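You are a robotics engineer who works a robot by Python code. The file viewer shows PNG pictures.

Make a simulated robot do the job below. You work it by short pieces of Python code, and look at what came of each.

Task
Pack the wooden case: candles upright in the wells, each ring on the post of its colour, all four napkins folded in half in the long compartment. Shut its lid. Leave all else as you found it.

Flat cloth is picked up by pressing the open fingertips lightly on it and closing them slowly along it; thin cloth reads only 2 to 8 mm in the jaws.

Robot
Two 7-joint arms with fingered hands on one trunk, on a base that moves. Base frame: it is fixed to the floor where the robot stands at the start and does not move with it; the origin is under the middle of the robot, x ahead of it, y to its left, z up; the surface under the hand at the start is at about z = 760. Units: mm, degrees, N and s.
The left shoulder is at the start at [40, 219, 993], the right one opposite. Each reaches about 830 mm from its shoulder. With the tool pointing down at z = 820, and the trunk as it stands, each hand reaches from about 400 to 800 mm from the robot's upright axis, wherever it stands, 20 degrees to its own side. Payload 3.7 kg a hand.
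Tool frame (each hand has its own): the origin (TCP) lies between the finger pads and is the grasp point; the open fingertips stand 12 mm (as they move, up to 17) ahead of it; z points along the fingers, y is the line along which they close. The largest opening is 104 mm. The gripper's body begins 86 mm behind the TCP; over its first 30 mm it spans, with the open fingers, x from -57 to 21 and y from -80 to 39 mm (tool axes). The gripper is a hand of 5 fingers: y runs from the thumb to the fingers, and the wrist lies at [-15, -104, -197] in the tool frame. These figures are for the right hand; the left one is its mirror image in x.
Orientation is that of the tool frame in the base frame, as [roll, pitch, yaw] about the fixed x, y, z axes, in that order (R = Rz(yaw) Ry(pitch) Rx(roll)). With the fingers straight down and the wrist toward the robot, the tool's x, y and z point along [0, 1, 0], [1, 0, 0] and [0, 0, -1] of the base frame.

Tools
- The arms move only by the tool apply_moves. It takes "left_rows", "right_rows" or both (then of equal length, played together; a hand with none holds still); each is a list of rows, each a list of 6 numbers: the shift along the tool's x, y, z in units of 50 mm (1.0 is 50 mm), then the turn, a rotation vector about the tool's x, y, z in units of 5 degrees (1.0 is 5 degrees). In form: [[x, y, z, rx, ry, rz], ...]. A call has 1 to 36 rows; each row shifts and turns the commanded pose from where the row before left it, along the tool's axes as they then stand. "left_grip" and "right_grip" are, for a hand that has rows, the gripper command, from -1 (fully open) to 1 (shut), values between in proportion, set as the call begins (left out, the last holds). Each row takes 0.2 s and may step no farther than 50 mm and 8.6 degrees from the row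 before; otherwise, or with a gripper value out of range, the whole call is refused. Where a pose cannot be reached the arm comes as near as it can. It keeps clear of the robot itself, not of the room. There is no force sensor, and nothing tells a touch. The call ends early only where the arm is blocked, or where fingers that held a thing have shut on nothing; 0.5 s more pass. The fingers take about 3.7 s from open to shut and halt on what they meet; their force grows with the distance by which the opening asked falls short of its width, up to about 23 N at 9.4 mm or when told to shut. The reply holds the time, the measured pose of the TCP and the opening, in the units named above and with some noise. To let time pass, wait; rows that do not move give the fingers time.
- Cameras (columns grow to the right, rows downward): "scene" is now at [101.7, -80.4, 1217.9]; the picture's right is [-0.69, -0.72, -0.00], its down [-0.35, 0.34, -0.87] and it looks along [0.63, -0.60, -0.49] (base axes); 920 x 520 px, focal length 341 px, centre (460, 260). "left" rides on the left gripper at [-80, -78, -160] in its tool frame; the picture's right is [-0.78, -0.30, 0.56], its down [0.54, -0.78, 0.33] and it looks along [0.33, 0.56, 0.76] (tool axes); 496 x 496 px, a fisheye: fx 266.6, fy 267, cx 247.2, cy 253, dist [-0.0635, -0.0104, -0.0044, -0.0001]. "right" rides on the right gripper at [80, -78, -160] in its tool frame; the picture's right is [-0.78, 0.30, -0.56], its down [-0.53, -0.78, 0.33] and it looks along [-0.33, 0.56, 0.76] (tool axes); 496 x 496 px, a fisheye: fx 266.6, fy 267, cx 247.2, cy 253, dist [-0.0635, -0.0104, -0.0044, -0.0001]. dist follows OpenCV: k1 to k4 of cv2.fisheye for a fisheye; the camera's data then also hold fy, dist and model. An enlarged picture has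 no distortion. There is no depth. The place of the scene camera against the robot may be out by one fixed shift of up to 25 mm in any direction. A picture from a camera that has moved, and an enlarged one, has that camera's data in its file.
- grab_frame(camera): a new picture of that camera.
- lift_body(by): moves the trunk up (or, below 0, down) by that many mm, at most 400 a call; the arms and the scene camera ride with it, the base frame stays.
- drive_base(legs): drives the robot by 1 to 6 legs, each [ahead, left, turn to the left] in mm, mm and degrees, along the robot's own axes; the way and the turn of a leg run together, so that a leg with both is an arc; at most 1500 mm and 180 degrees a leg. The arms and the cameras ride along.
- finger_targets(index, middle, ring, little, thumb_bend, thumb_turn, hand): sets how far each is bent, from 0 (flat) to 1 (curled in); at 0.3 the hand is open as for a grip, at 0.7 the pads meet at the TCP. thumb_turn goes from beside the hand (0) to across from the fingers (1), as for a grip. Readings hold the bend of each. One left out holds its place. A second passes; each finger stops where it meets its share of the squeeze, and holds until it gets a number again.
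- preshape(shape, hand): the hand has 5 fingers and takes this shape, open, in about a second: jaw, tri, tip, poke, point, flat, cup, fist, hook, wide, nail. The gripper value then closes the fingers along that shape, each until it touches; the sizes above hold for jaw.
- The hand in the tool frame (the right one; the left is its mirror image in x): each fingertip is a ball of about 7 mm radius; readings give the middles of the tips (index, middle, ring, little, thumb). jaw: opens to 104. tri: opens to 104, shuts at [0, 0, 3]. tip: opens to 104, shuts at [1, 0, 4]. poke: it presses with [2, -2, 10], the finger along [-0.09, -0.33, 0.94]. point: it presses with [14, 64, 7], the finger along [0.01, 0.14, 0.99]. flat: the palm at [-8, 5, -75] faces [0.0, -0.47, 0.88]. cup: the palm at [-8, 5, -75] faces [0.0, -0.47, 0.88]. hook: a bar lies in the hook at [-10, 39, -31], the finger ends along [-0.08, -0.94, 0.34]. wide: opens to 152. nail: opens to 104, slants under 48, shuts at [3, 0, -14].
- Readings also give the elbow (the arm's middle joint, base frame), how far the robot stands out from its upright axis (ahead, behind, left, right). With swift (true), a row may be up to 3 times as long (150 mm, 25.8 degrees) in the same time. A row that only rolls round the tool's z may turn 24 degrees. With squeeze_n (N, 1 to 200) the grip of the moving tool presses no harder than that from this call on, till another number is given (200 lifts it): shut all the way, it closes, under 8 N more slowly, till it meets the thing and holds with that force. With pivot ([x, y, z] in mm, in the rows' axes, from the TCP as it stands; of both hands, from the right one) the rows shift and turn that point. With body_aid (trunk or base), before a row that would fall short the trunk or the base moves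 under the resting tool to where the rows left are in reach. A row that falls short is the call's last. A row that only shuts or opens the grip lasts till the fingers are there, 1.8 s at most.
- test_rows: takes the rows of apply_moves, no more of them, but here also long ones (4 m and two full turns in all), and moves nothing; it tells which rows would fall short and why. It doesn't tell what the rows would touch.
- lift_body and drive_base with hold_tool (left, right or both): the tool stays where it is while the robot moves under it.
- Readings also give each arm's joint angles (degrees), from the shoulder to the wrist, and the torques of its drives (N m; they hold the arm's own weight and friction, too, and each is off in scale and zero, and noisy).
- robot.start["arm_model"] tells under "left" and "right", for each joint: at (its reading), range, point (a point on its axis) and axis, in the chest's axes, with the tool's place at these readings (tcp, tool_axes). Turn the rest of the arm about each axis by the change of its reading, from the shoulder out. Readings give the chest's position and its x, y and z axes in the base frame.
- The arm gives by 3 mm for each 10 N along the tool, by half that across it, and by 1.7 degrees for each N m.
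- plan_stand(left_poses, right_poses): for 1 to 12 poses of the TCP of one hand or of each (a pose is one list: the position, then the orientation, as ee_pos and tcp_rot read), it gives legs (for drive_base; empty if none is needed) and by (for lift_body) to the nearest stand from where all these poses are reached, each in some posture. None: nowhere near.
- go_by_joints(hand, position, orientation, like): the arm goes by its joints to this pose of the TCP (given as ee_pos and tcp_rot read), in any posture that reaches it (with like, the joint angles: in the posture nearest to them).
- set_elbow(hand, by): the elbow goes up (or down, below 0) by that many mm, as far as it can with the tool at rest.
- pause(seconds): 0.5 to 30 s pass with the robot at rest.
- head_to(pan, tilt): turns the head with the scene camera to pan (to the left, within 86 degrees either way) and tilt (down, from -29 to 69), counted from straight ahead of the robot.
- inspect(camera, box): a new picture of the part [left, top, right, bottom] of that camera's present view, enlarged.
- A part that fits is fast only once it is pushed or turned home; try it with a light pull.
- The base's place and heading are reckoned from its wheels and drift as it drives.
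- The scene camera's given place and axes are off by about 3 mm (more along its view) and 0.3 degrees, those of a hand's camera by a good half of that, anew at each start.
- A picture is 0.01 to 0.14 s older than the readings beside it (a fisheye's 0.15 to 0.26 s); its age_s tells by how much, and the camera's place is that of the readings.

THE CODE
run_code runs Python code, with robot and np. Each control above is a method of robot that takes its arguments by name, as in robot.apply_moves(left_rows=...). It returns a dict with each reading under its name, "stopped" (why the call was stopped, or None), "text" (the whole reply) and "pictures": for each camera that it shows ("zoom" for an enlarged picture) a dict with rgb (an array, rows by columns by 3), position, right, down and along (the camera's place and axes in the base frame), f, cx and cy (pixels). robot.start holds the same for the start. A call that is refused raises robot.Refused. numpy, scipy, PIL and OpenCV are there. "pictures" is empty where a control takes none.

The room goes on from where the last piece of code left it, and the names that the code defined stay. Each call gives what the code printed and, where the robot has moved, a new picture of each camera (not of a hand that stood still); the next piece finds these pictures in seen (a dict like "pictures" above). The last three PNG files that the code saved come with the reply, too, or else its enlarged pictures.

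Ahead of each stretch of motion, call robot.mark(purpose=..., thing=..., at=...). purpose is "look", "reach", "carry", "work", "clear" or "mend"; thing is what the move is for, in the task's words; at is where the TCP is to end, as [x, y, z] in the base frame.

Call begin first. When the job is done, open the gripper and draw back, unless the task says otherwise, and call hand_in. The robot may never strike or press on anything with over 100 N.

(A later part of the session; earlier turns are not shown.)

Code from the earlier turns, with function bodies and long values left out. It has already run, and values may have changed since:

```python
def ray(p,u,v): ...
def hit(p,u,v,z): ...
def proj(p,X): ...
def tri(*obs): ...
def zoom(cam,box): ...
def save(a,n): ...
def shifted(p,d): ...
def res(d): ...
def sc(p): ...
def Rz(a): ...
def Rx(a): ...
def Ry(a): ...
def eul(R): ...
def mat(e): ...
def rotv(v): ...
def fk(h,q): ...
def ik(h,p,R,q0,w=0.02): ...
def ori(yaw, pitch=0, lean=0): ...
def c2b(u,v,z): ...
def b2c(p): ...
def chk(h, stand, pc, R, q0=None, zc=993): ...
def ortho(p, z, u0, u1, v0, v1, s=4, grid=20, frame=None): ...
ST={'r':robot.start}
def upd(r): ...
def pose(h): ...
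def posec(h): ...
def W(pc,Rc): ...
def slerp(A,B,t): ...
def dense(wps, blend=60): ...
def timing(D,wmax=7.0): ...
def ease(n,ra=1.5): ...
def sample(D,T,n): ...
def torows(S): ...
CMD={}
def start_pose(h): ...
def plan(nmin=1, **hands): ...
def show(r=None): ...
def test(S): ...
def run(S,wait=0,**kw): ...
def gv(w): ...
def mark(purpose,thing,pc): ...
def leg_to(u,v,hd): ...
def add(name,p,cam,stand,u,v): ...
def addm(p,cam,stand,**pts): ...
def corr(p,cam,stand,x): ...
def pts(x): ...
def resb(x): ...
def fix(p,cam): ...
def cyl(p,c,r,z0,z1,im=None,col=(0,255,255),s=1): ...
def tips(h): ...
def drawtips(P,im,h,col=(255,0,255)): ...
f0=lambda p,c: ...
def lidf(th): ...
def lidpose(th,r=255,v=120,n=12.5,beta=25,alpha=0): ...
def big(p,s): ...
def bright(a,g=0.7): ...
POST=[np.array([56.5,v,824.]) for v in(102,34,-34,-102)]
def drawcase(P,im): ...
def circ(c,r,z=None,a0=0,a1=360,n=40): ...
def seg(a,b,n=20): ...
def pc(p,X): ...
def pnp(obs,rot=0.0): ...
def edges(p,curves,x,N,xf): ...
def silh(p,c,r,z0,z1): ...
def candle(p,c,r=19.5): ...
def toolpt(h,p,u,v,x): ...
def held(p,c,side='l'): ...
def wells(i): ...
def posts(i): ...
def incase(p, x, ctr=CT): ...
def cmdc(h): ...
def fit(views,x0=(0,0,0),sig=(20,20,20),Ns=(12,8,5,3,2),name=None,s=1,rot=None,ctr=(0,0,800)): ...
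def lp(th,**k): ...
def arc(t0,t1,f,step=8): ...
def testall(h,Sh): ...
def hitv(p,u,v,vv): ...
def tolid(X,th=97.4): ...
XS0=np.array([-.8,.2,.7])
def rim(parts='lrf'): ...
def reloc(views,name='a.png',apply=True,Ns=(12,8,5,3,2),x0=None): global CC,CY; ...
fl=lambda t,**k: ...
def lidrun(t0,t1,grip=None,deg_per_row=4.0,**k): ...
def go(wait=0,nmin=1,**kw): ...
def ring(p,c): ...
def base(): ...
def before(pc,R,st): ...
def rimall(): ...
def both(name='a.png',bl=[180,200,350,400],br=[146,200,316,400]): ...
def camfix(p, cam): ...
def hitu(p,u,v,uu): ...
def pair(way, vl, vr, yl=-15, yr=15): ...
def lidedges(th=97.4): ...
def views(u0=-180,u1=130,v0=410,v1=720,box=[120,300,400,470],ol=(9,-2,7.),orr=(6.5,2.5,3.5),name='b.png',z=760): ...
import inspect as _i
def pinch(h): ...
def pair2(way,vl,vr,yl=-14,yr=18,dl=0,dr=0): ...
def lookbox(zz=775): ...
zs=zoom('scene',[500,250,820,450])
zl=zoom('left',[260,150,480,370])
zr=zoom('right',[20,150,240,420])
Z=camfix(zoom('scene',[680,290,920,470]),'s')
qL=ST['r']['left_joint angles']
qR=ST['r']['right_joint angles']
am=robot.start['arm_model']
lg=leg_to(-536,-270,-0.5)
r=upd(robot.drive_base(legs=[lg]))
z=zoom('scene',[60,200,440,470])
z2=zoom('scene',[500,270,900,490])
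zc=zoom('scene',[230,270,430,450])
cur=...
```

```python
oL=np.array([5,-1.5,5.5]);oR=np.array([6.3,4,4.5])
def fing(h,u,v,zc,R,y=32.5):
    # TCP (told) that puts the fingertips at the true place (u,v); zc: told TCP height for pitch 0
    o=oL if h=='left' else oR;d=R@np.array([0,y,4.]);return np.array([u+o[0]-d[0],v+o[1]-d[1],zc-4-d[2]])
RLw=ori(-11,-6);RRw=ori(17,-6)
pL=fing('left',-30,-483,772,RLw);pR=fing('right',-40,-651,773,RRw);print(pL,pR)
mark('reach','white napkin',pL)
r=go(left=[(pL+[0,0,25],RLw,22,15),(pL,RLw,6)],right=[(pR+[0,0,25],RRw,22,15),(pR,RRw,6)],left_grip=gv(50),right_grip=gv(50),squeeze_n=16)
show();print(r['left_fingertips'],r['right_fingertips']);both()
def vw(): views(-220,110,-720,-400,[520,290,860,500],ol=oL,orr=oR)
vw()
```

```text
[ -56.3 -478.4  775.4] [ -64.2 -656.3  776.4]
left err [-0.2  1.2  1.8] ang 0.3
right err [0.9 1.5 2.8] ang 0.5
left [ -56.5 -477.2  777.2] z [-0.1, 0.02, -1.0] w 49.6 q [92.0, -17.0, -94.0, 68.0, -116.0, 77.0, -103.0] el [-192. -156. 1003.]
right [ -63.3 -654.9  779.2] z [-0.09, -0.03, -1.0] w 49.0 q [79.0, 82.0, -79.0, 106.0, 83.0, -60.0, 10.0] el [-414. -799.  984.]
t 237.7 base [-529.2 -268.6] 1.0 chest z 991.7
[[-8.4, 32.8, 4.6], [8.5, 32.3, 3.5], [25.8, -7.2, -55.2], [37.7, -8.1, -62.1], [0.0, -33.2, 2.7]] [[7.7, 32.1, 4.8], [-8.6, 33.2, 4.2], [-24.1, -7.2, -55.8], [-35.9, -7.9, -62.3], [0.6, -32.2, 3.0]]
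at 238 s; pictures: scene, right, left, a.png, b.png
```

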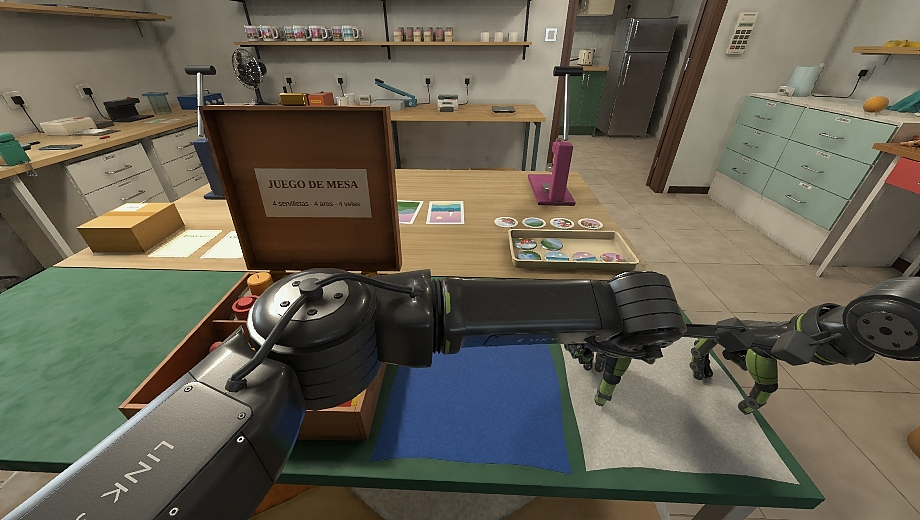

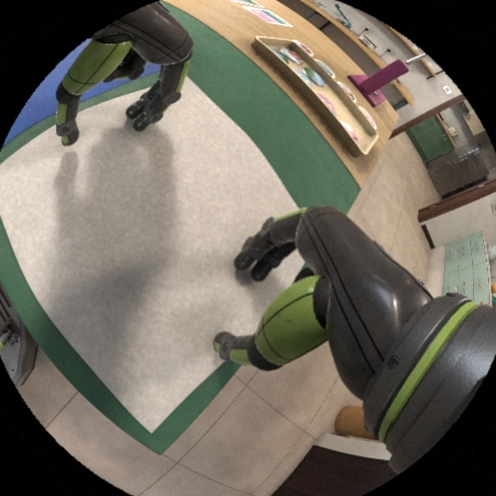

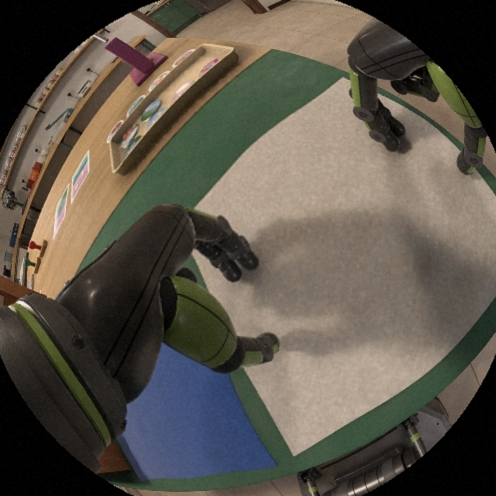

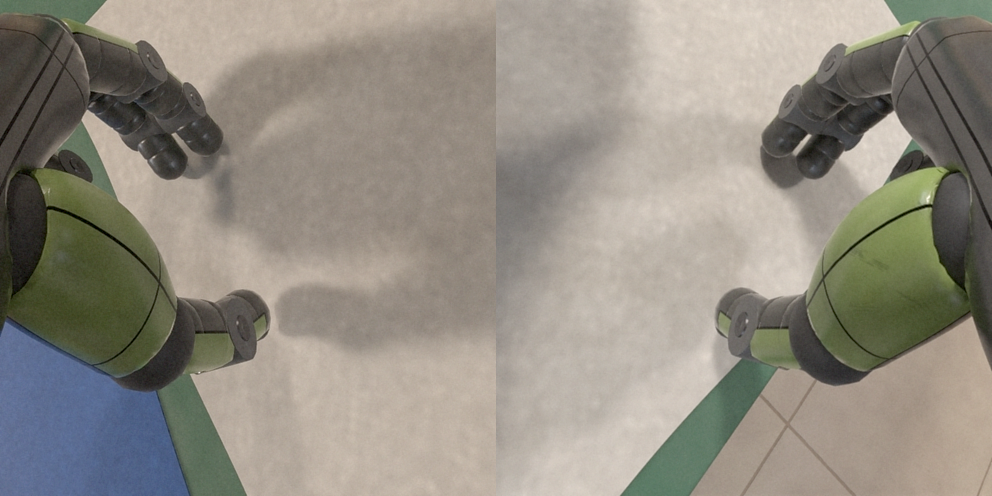

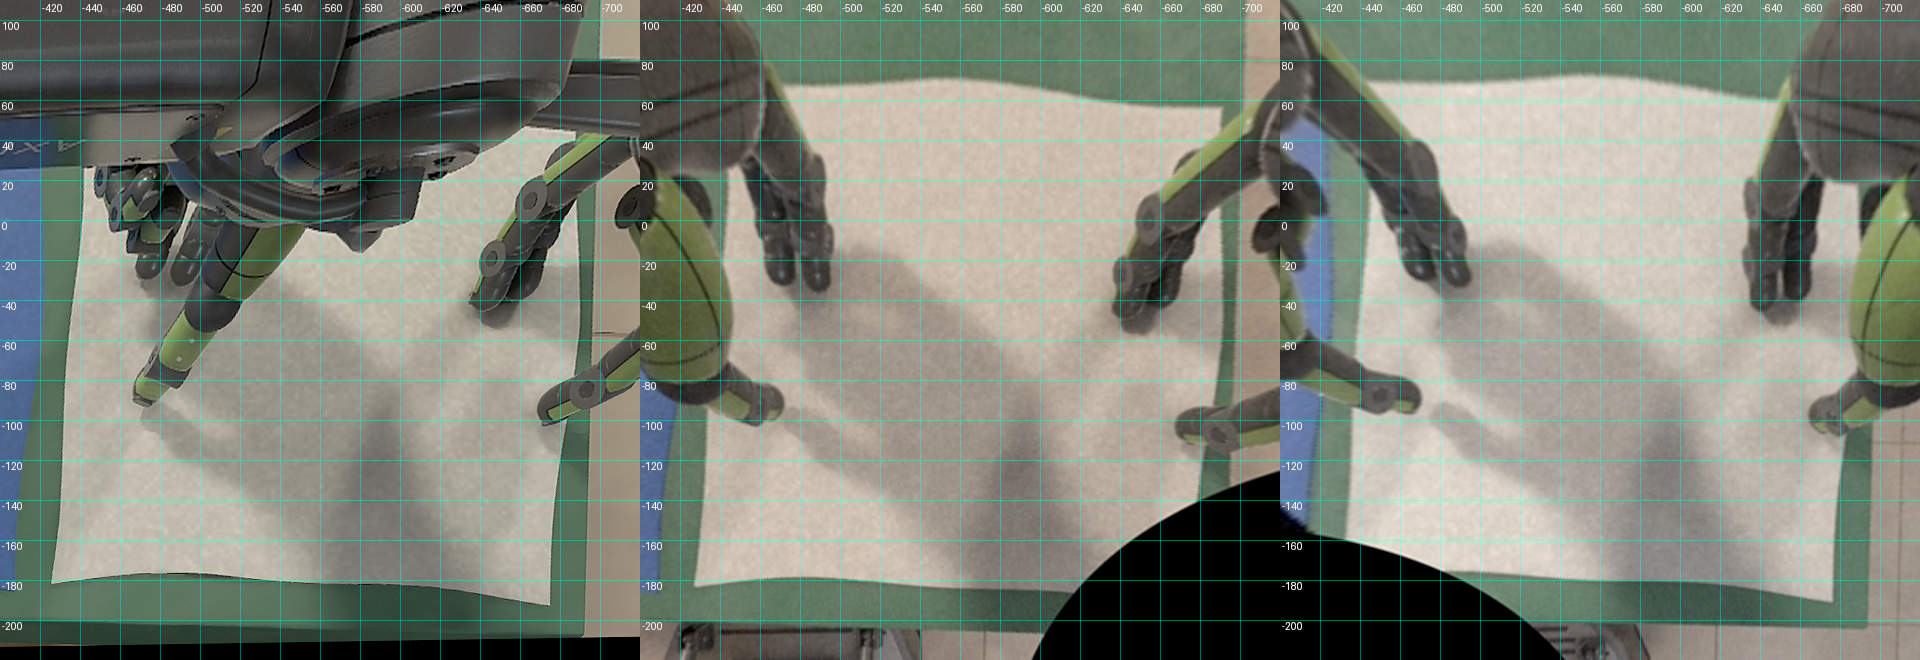

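```python
pL2=pL+[-30,1.4,-.8];pR2=pR+[-30,1.4,0]
mark('work','white napkin',pL2)
r=go(left=[(pL+[-2,0,-.8],RLw,1.7,1),(pL2,RLw,1.8)],right=[(pR2,RRw,1.8)])
show();print(r['left_fingertips'],r['right_fingertips']);both();vw()
```

```text
left err [1.9 2.2 2.5] ang 0.6
right err [2.3 1.9 2.7] ang 1.0
left [ -84.4 -474.8  777.1] z [-0.09, 0.02, -1.0] w 50.8 q [90.0, -16.0, -92.0, 75.0, -120.0, 82.0, -99.0] el [-190. -150.  994.]
right [ -91.9 -653.   779.1] z [-0.08, -0.03, -1.0] w 50.5 q [78.0, 87.0, -79.0, 113.0, 83.0, -58.0, 12.0] el [-441. -804.  989.]
t 242.0 base [-529.2 -268.5] 1.0 chest z 991.8
[[-9.3, 32.0, 4.4], [8.9, 34.2, 3.9], [25.8, -7.2, -55.2], [37.7, -8.1, -62.1], [0.0, -33.2, 2.7]] [[9.1, 33.3, 3.9], [-8.6, 33.2, 4.2], [-24.1, -7.2, -55.8], [-35.9, -7.9, -62.3], [0.6, -32.2, 3.0]]
at 242 s; pictures: scene, right, left, a.png, b.png
```

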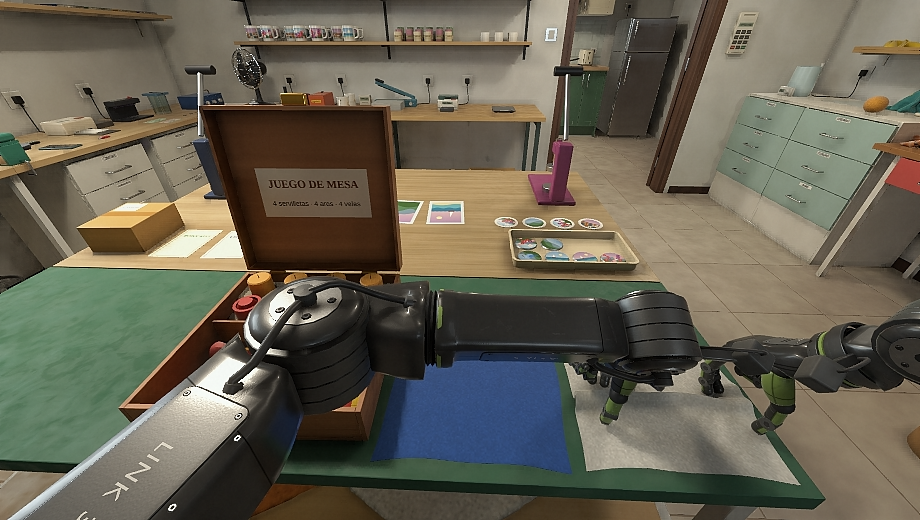

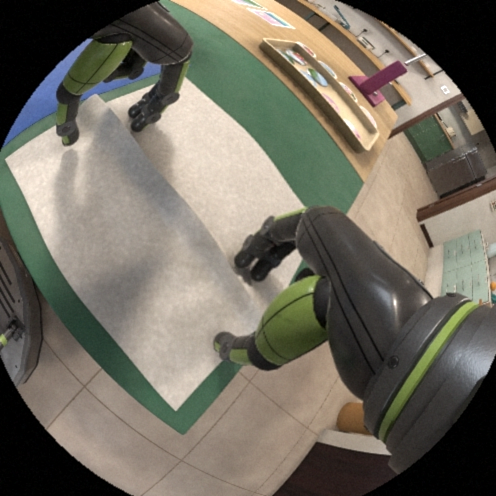

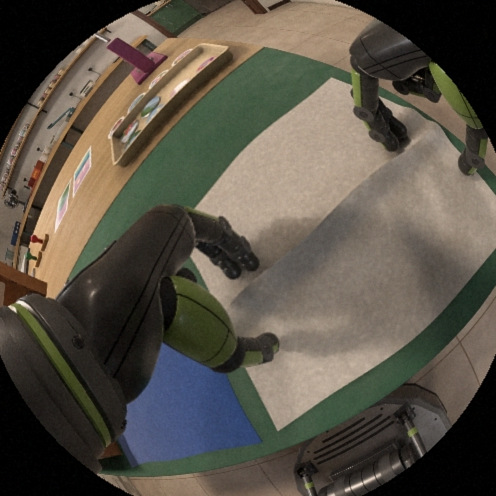

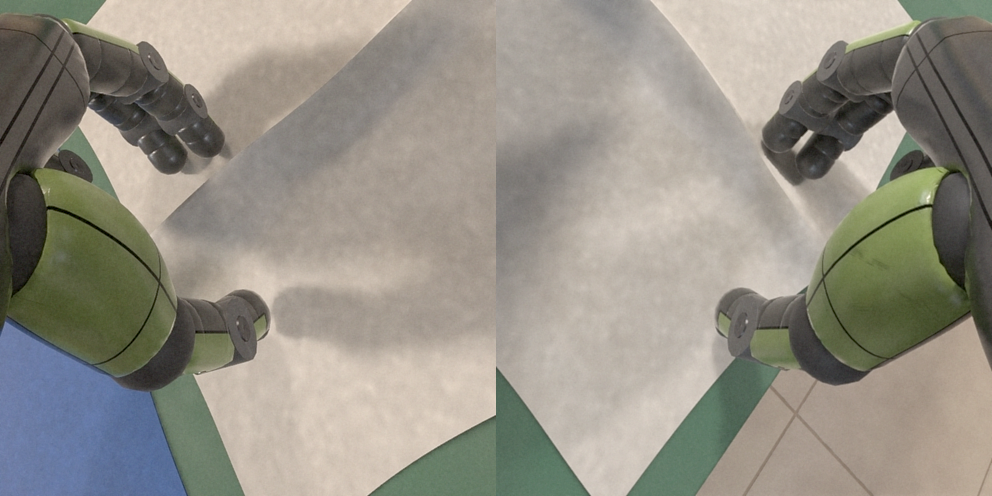

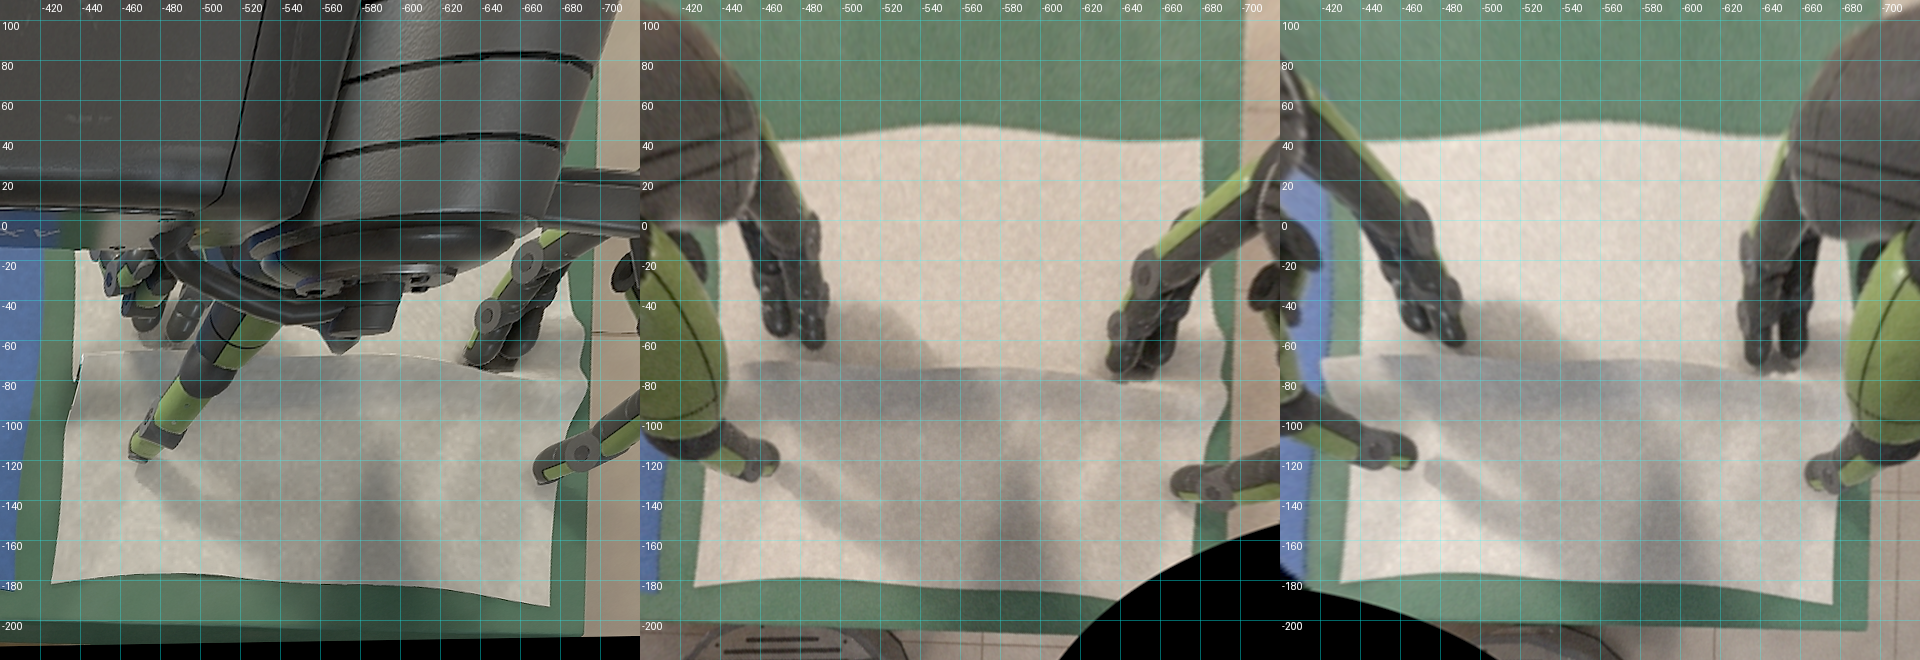

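```python
def shut_on(fl_,fr_,y0=33,dl=-2,dr=-6,zl=771.2,zr=772.7,yl=-11,yr=17):
    S={}
    for h,f,d,zc,yw in(('left',fl_,dl,zl,yl),('right',fr_,dr,zr,yr)):
        s=[start_pose(h)];n=int(round((y0-7.5)/2.83))
        for k in range(1,n+1):
            R=ori(yw,-6+4*min(k/4,1));y=y0-(y0-7.5)*k/n
            s.append(W(fing(h,f[0]+d*k/n,f[1],zc-.6*min(k/4,1),R,y),R))
        S[h]=s
    return run(S,wait=3,left_grip=1,right_grip=1,squeeze_n=16)
mark('reach','white napkin',(-65,-483,771))
r=shut_on((-60,-481.6),(-70,-649.6))
show();print(r['left_fingertips'],r['right_fingertips']);both();vw()
```

```text
left err [-0.   2.   3.7] ang 0.7
right err [1.1 2.3 3.1] ang 0.8
left [ -64.3 -479.6  774.6] z [-0.02, -0.0, -1.0] w 8.7 q [90.0, -16.0, -94.0, 73.0, -124.0, 79.0, -98.0] el [-191. -152.  993.]
right [ -75.6 -645.4  775.5] z [-0.02, -0.01, -1.0] w 11.5 q [77.0, 86.0, -79.0, 112.0, 80.0, -53.0, 13.0] el [-436. -803.  987.]
t 244.9 base [-529.2 -268.5] 1.0 chest z 991.9
[[-8.5, 27.9, 4.1], [9.1, 7.1, 3.8], [25.8, -7.2, -55.2], [37.7, -8.1, -62.1], [-0.7, -8.3, 3.5]] [[8.4, 26.9, 3.3], [-9.8, -0.5, 2.6], [-25.2, -6.7, -58.5], [-35.8, -7.8, -64.3], [5.5, 4.3, -2.0]]
at 246 s; pictures: scene, right, left, a.png, b.png
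```

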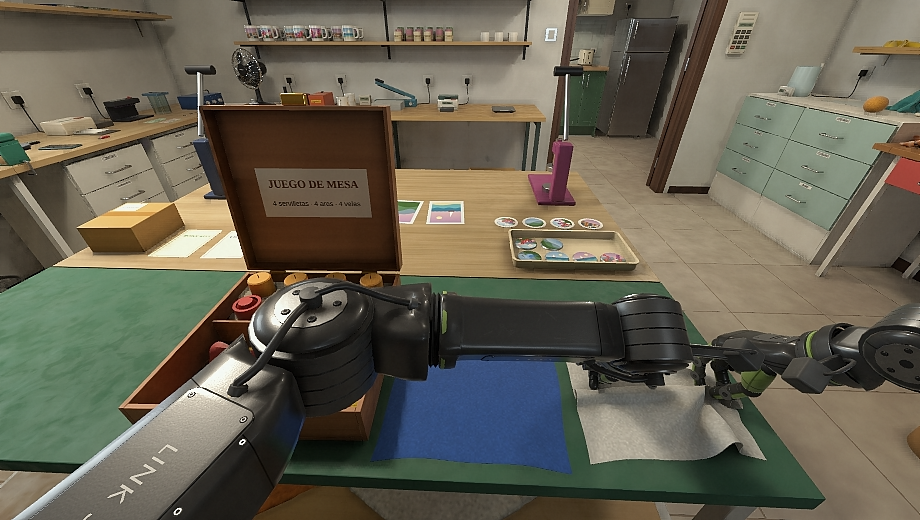

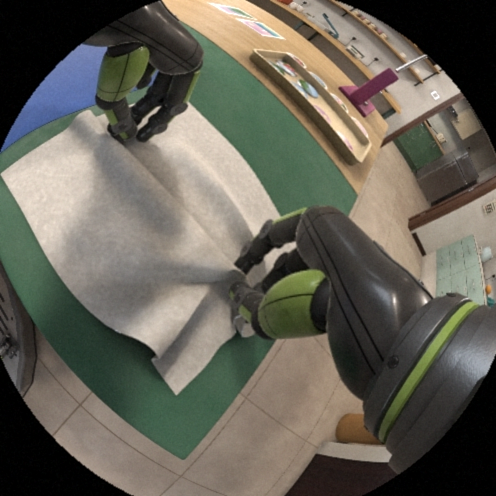

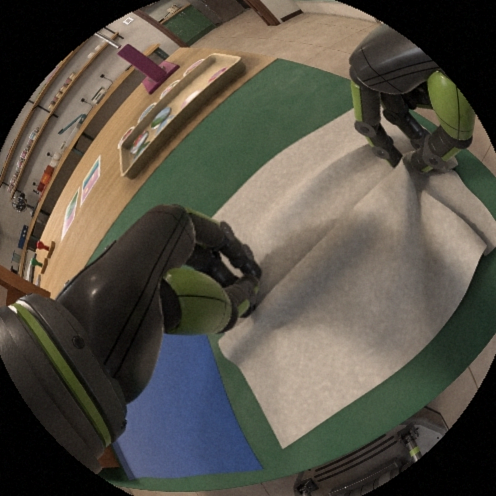

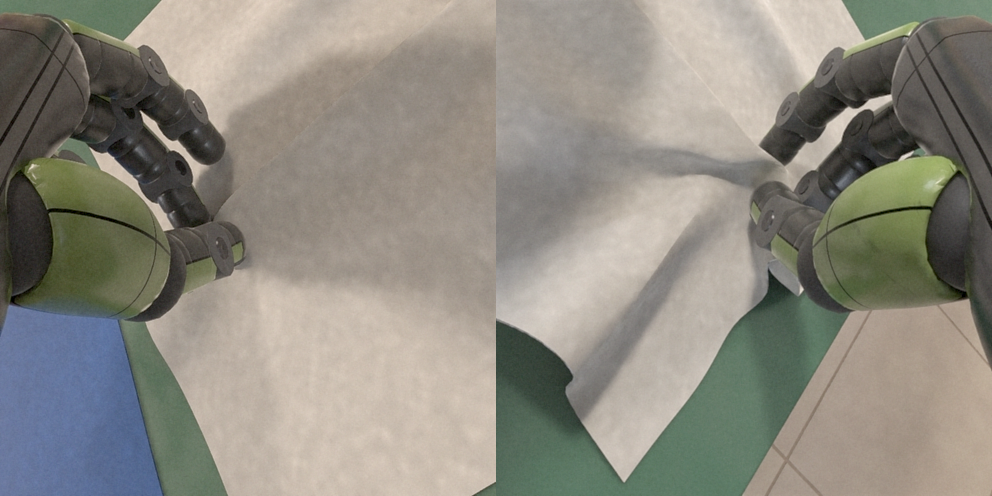

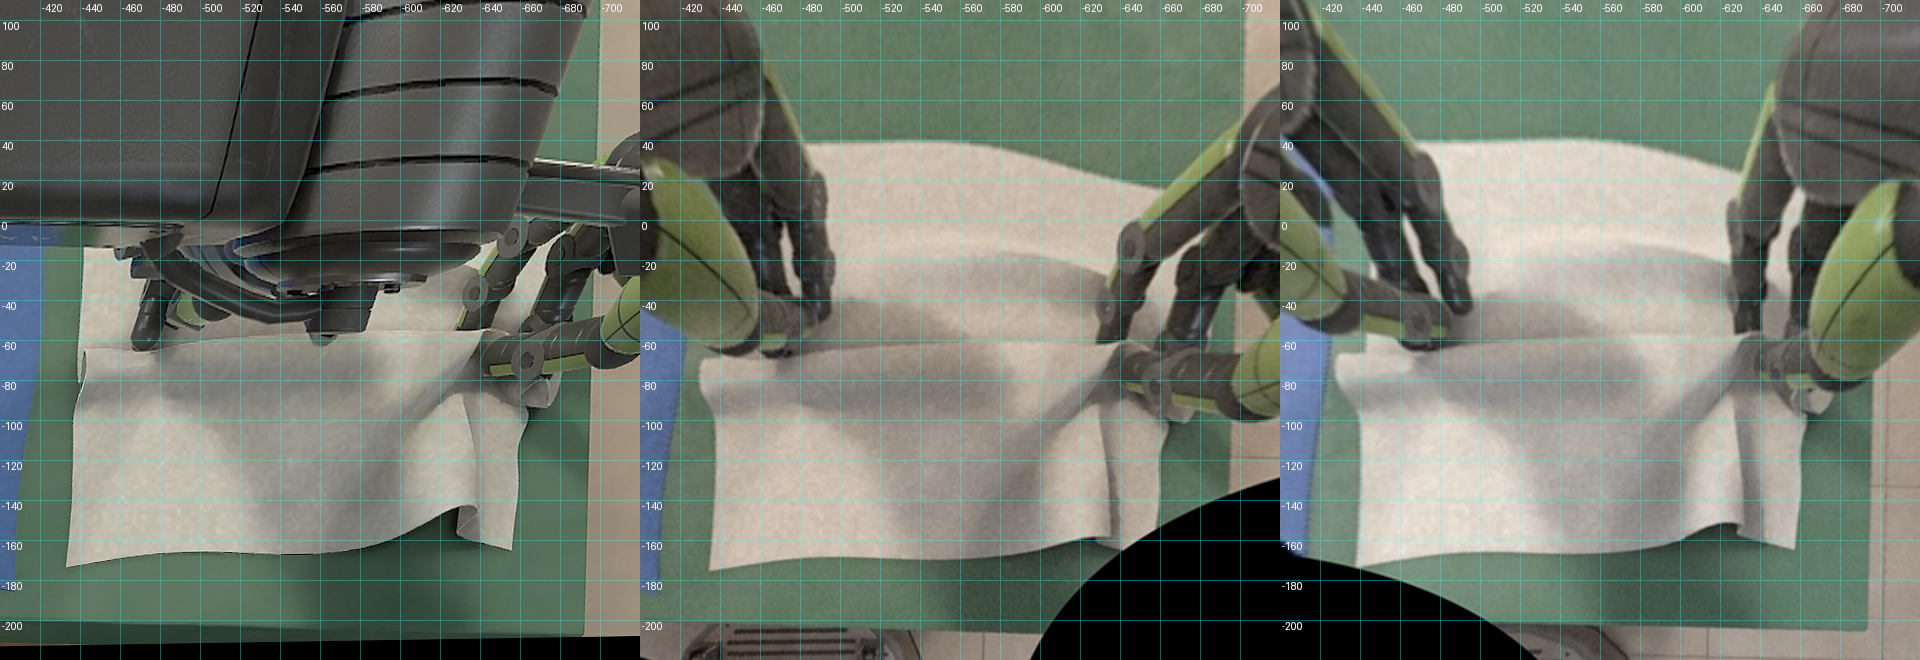

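```python
cl,Rl=cmdc('left');cr,Rr=cmdc('right')
mark('carry','white napkin',cl+[0,0,30])
S={}
for h,c,R in(('left',cl,Rl),('right',cr,Rr)):
    S[h]=[start_pose(h)]+[W(c+[0,0,dz],R) for dz in(1.5,2.7,3.4,3.8,4.2,4.6,5,5.5,6.5,9,13,18,24,30)]
r=run(S)
show();print(r['left_fingertips'],r['right_fingertips']);both();vw()
```

```text
left err [ 0.5  1.3 -0.3] ang 0.2
right err [-0.   0.2  0. ] ang 0.1
left [ -63.7 -480.4  800.6] z [-0.03, 0.0, -1.0] w 0.0 q [93.0, -16.0, -92.0, 72.0, -121.0, 81.0, -100.0] el [-191. -153. 1008.]
right [ -76.8 -647.6  802.4] z [-0.03, -0.01, -1.0] w 6.8 q [79.0, 86.0, -76.0, 112.0, 83.0, -59.0, 12.0] el [-437. -803.  989.]
t 249.7 base [-529.2 -268.6] 1.0 chest z 991.9
[[-8.6, 10.6, 3.9], [10.0, 0.2, 2.2], [25.8, -7.2, -55.2], [37.7, -8.1, -62.1], [-2.7, -1.4, 2.4]] [[8.3, 23.7, 2.7], [-9.8, -10.6, -1.8], [-25.9, -4.3, -65.9], [-37.4, -5.4, -70.2], [3.6, 9.7, -4.0]]
at 250 s; pictures: scene, right, left, a.png, b.png
```

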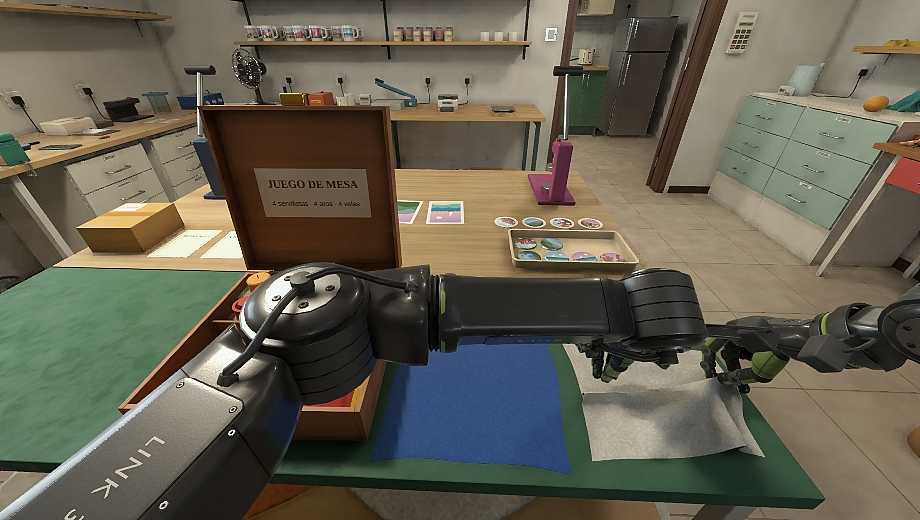

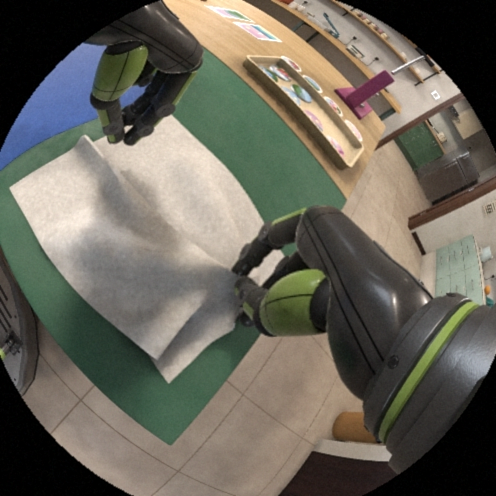

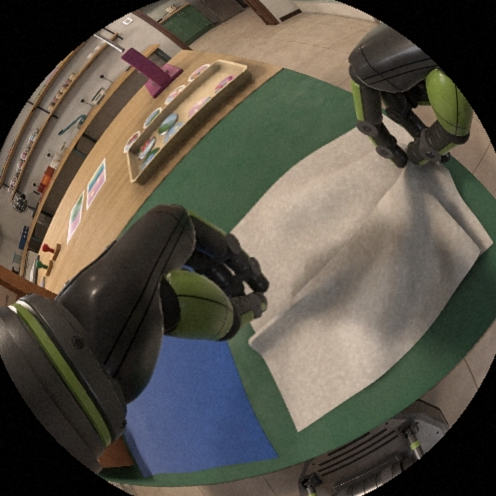

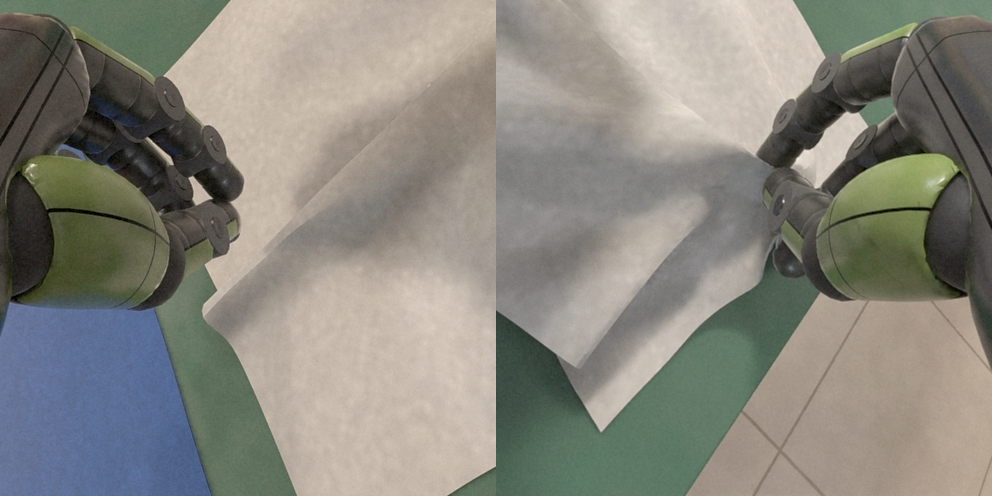

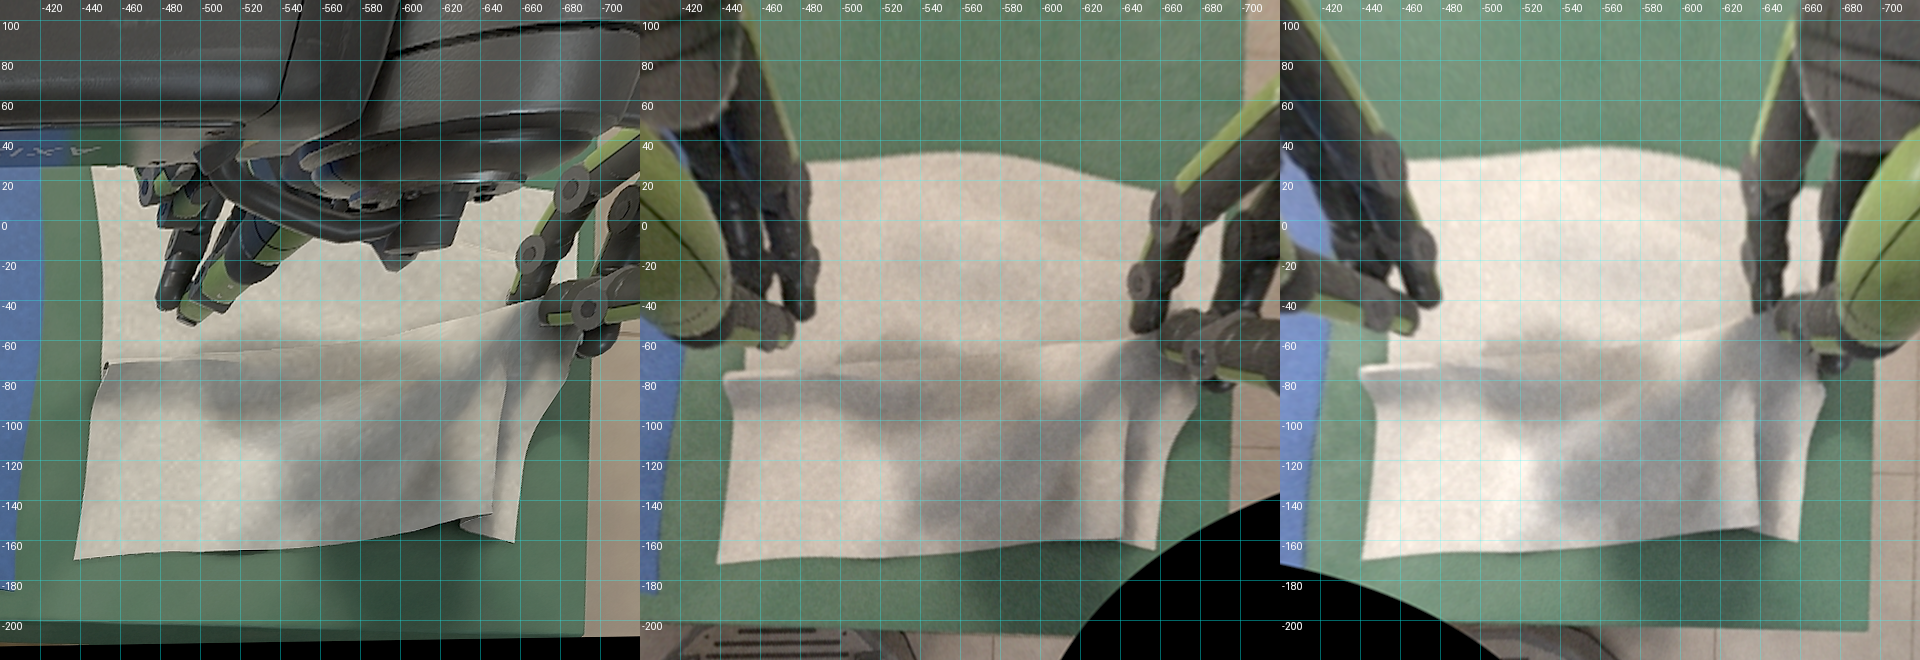

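```python
z1=zoom('scene',[660,340,790,470]);z2=zoom('left',[360,90,496,280]);z3=zoom('right',[50,100,170,220]);z4=zoom('left',[200,270,340,410])
z5=zoom('scene',[570,350,660,430])
save(bright(z1['rgb']),'a.png');save(np.hstack([bright(z['rgb']) for z in(z2,z3,z4)]),'b.png');save(bright(z5['rgb']),'c.png')
```

```text
at 250 s; pictures: a.png, b.png, c.png
```

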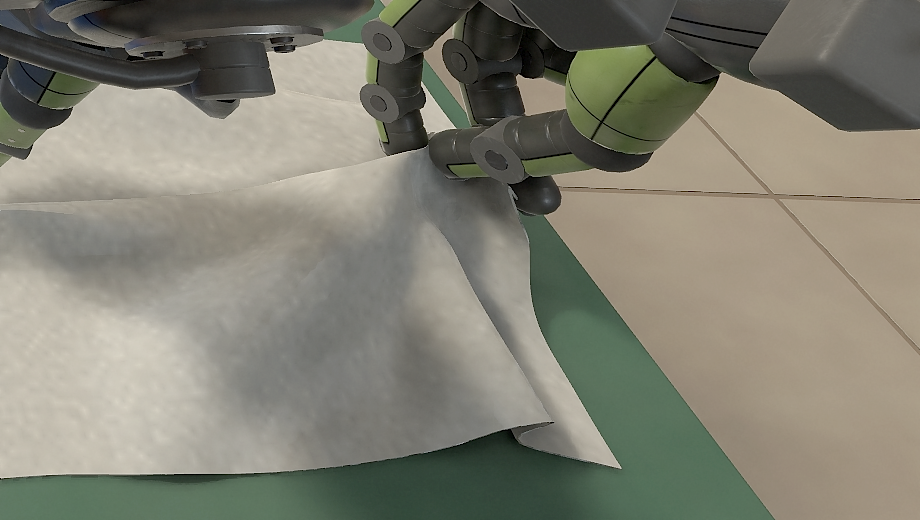

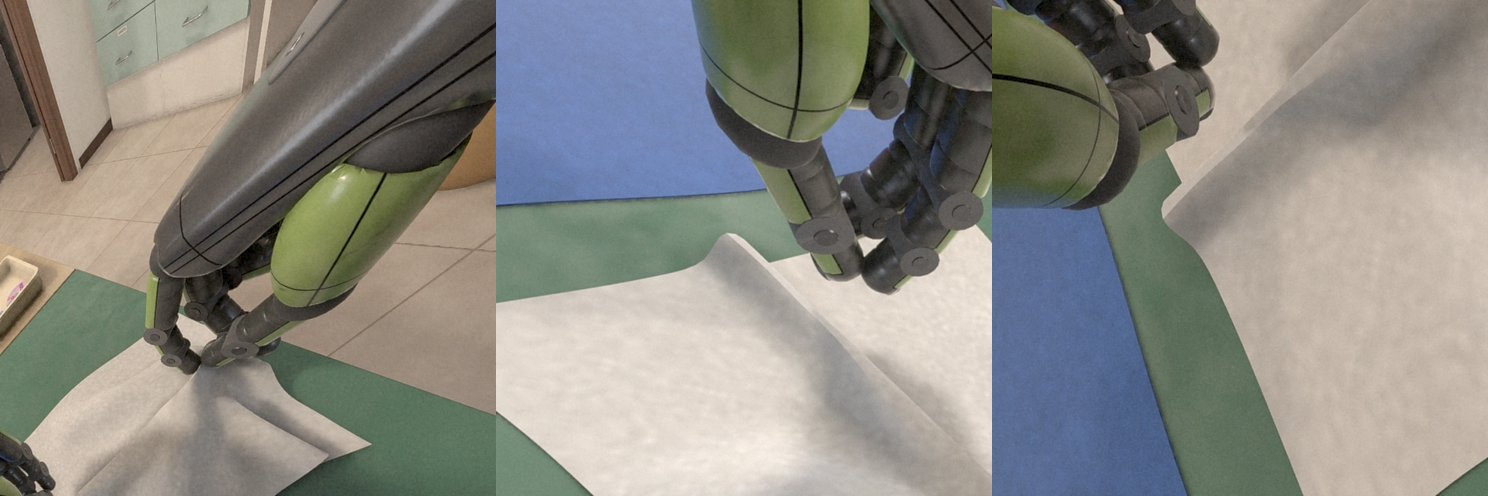

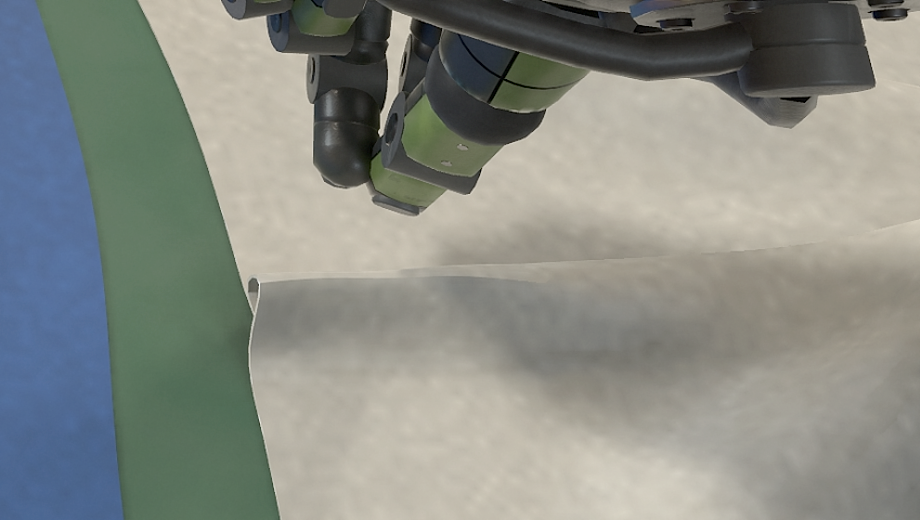

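```python
X,e=tri((camfix(z5,'s'),254,279),(incase(z3,oR),236,235),(incase(z4,oL),172,203));print(b2c(X),e)
X,e=tri((incase(z3,oR),236,235),(incase(z4,oL),172,203));print(b2c(X),e)
zc=b2c(X)[2]
views(-140,-20,-560,-420,[570,350,680,430],ol=oL,orr=oR,z=zc)
print(r['right_bend'],r['left_bend'])
```

```text
[ -80.8 -449.3  771.2] [1.1, 0.1, 1.0]
[ -82.6 -451.3  773.9] [0.3, 0.3]
[0.59, 0.75, 1.0, 1.0, 0.78, 1.0] [0.66, 0.72, 0.95, 0.96, 0.7, 1.0]
at 250 s; pictures: b.png
```

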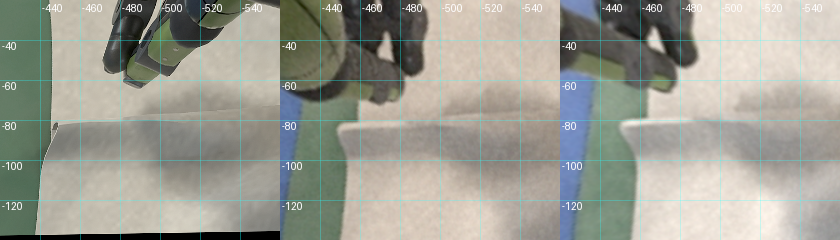

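```python
R1=ori(-9,1)
p1=fing('left',-62,-486,774.2,R1,26.8);print(p1)
mark('mend','white napkin',p1)
r=go(left=[(p1+[0,0,21],R1,3.5,4),(p1,R1,6)],left_grip=gv(39),squeeze_n=16)
show();print(r['left_fingertips'],r['right_fingertips']);both();vw()
```

```text
[ -83.5 -483.3  773.7]
left err [0.  1.2 0.6] ang 0.3
left [ -83.5 -482.1  774.3] z [0.01, -0.0, -1.0] w 37.2 q [87.0, -16.0, -92.0, 78.0, -130.0, 85.0, -94.0] el [-192. -155.  981.]
right [ -77.  -647.3  802.3] z [-0.03, -0.01, -1.0] w 6.8 q [79.0, 86.0, -76.0, 112.0, 83.0, -58.0, 12.0] el [-437. -803.  993.]
t 252.5 base [-529.2 -268.6] 1.0 chest z 995.9
[[-8.5, 26.7, 4.0], [8.9, 25.3, 4.1], [25.8, -7.2, -55.2], [36.8, -7.6, -62.0], [-0.2, -28.5, 3.1]] [[8.3, 23.7, 2.7], [-9.8, -10.6, -1.8], [-25.9, -4.3, -65.9], [-37.4, -5.4, -70.2], [3.6, 9.7, -4.0]]
at 253 s; pictures: scene, left, a.png, b.png
```

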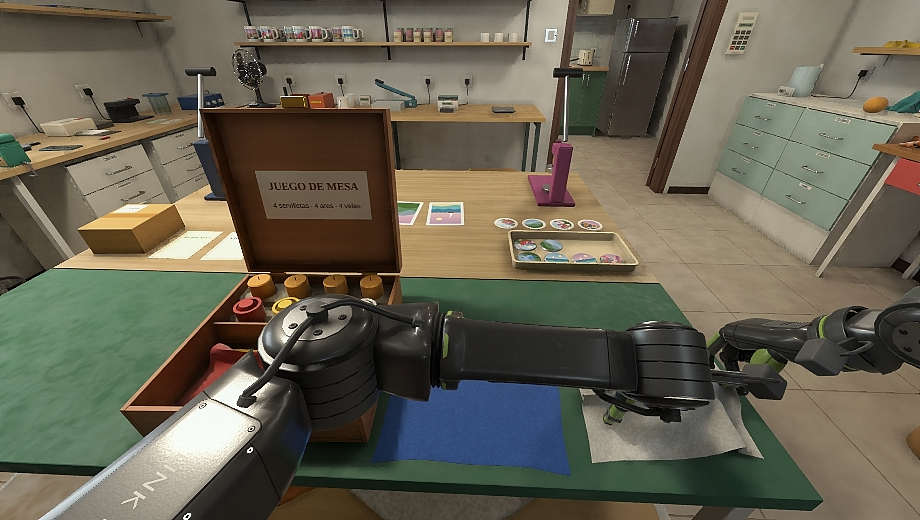

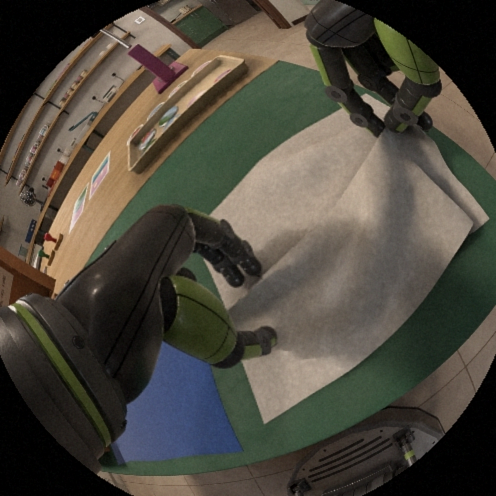

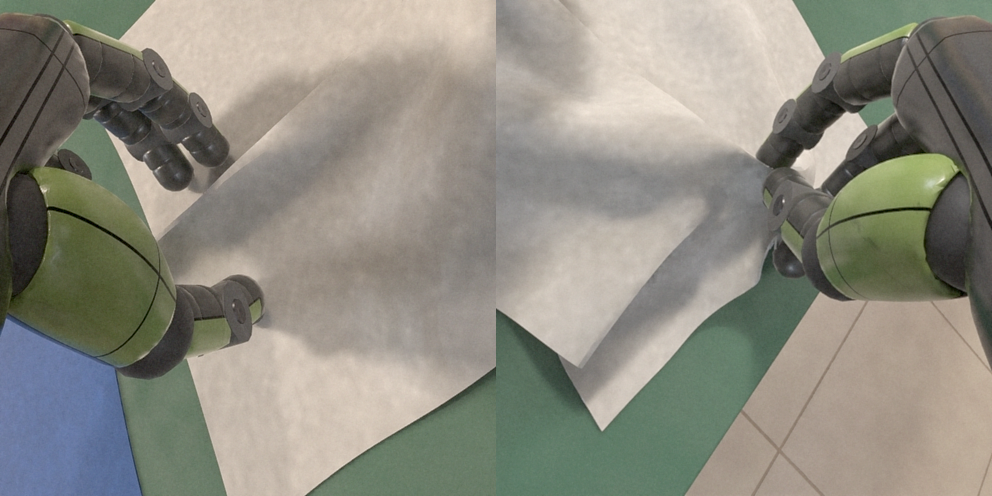

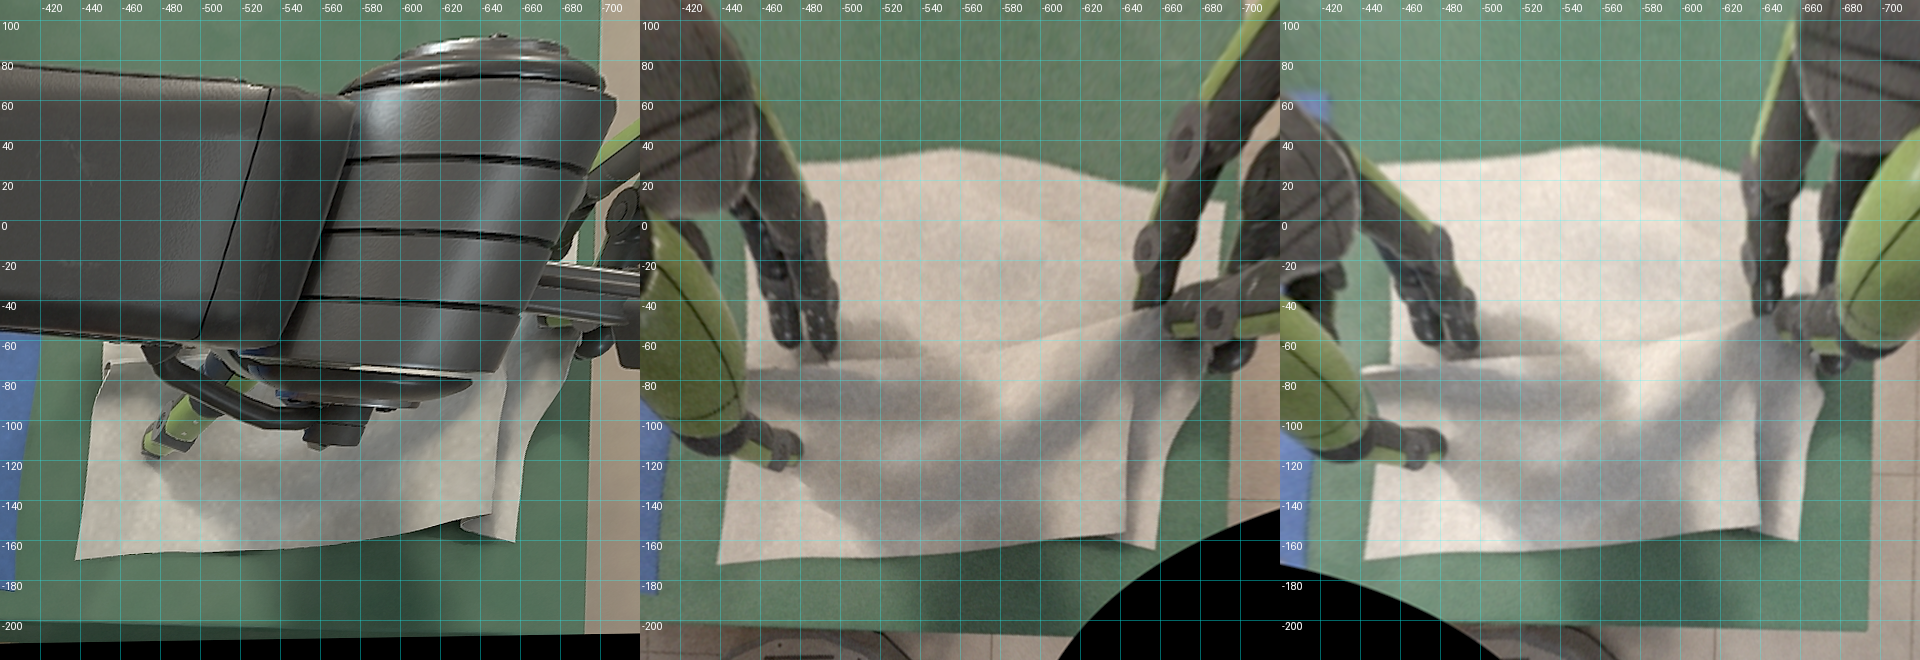

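```python
s=[start_pose('left')]
for k,(p,zc) in enumerate([(-2,774.3),(-2.5,774.2),(-2.5,774.1),(-1.5,774),(-.5,773.8),(0,773.6),(0,773.5)],1):
    R=ori(-9,p);y=26.8-(26.8-7.5)*k/7;s.append(W(fing('left',-62.5,-486,zc,R,y),R))
r=run({'left':s},wait=3,left_grip=1,squeeze_n=16)
show();print(r['left_fingertips']);both();vw()
```

```text
left err [-1.   1.1  1.6] ang 0.2
left [ -65.9 -485.2  775.1] z [-0.0, 0.0, -1.0] w 0.0 q [87.0, -18.0, -92.0, 72.0, -129.0, 83.0, -97.0] el [-193. -160.  982.]
right [ -76.8 -647.3  802.4] z [-0.03, -0.01, -1.0] w 6.8 q [79.0, 86.0, -76.0, 112.0, 83.0, -58.0, 12.0] el [-437. -803.  993.]
t 255.1 base [-529.3 -268.5] 1.0 chest z 995.8
[[-9.2, 2.4, 3.8], [6.9, 4.1, 3.4], [24.7, -7.3, -59.6], [36.2, -6.9, -65.8], [0.1, -9.3, 3.3]]
at 255 s; pictures: scene, left, a.png, b.png
```

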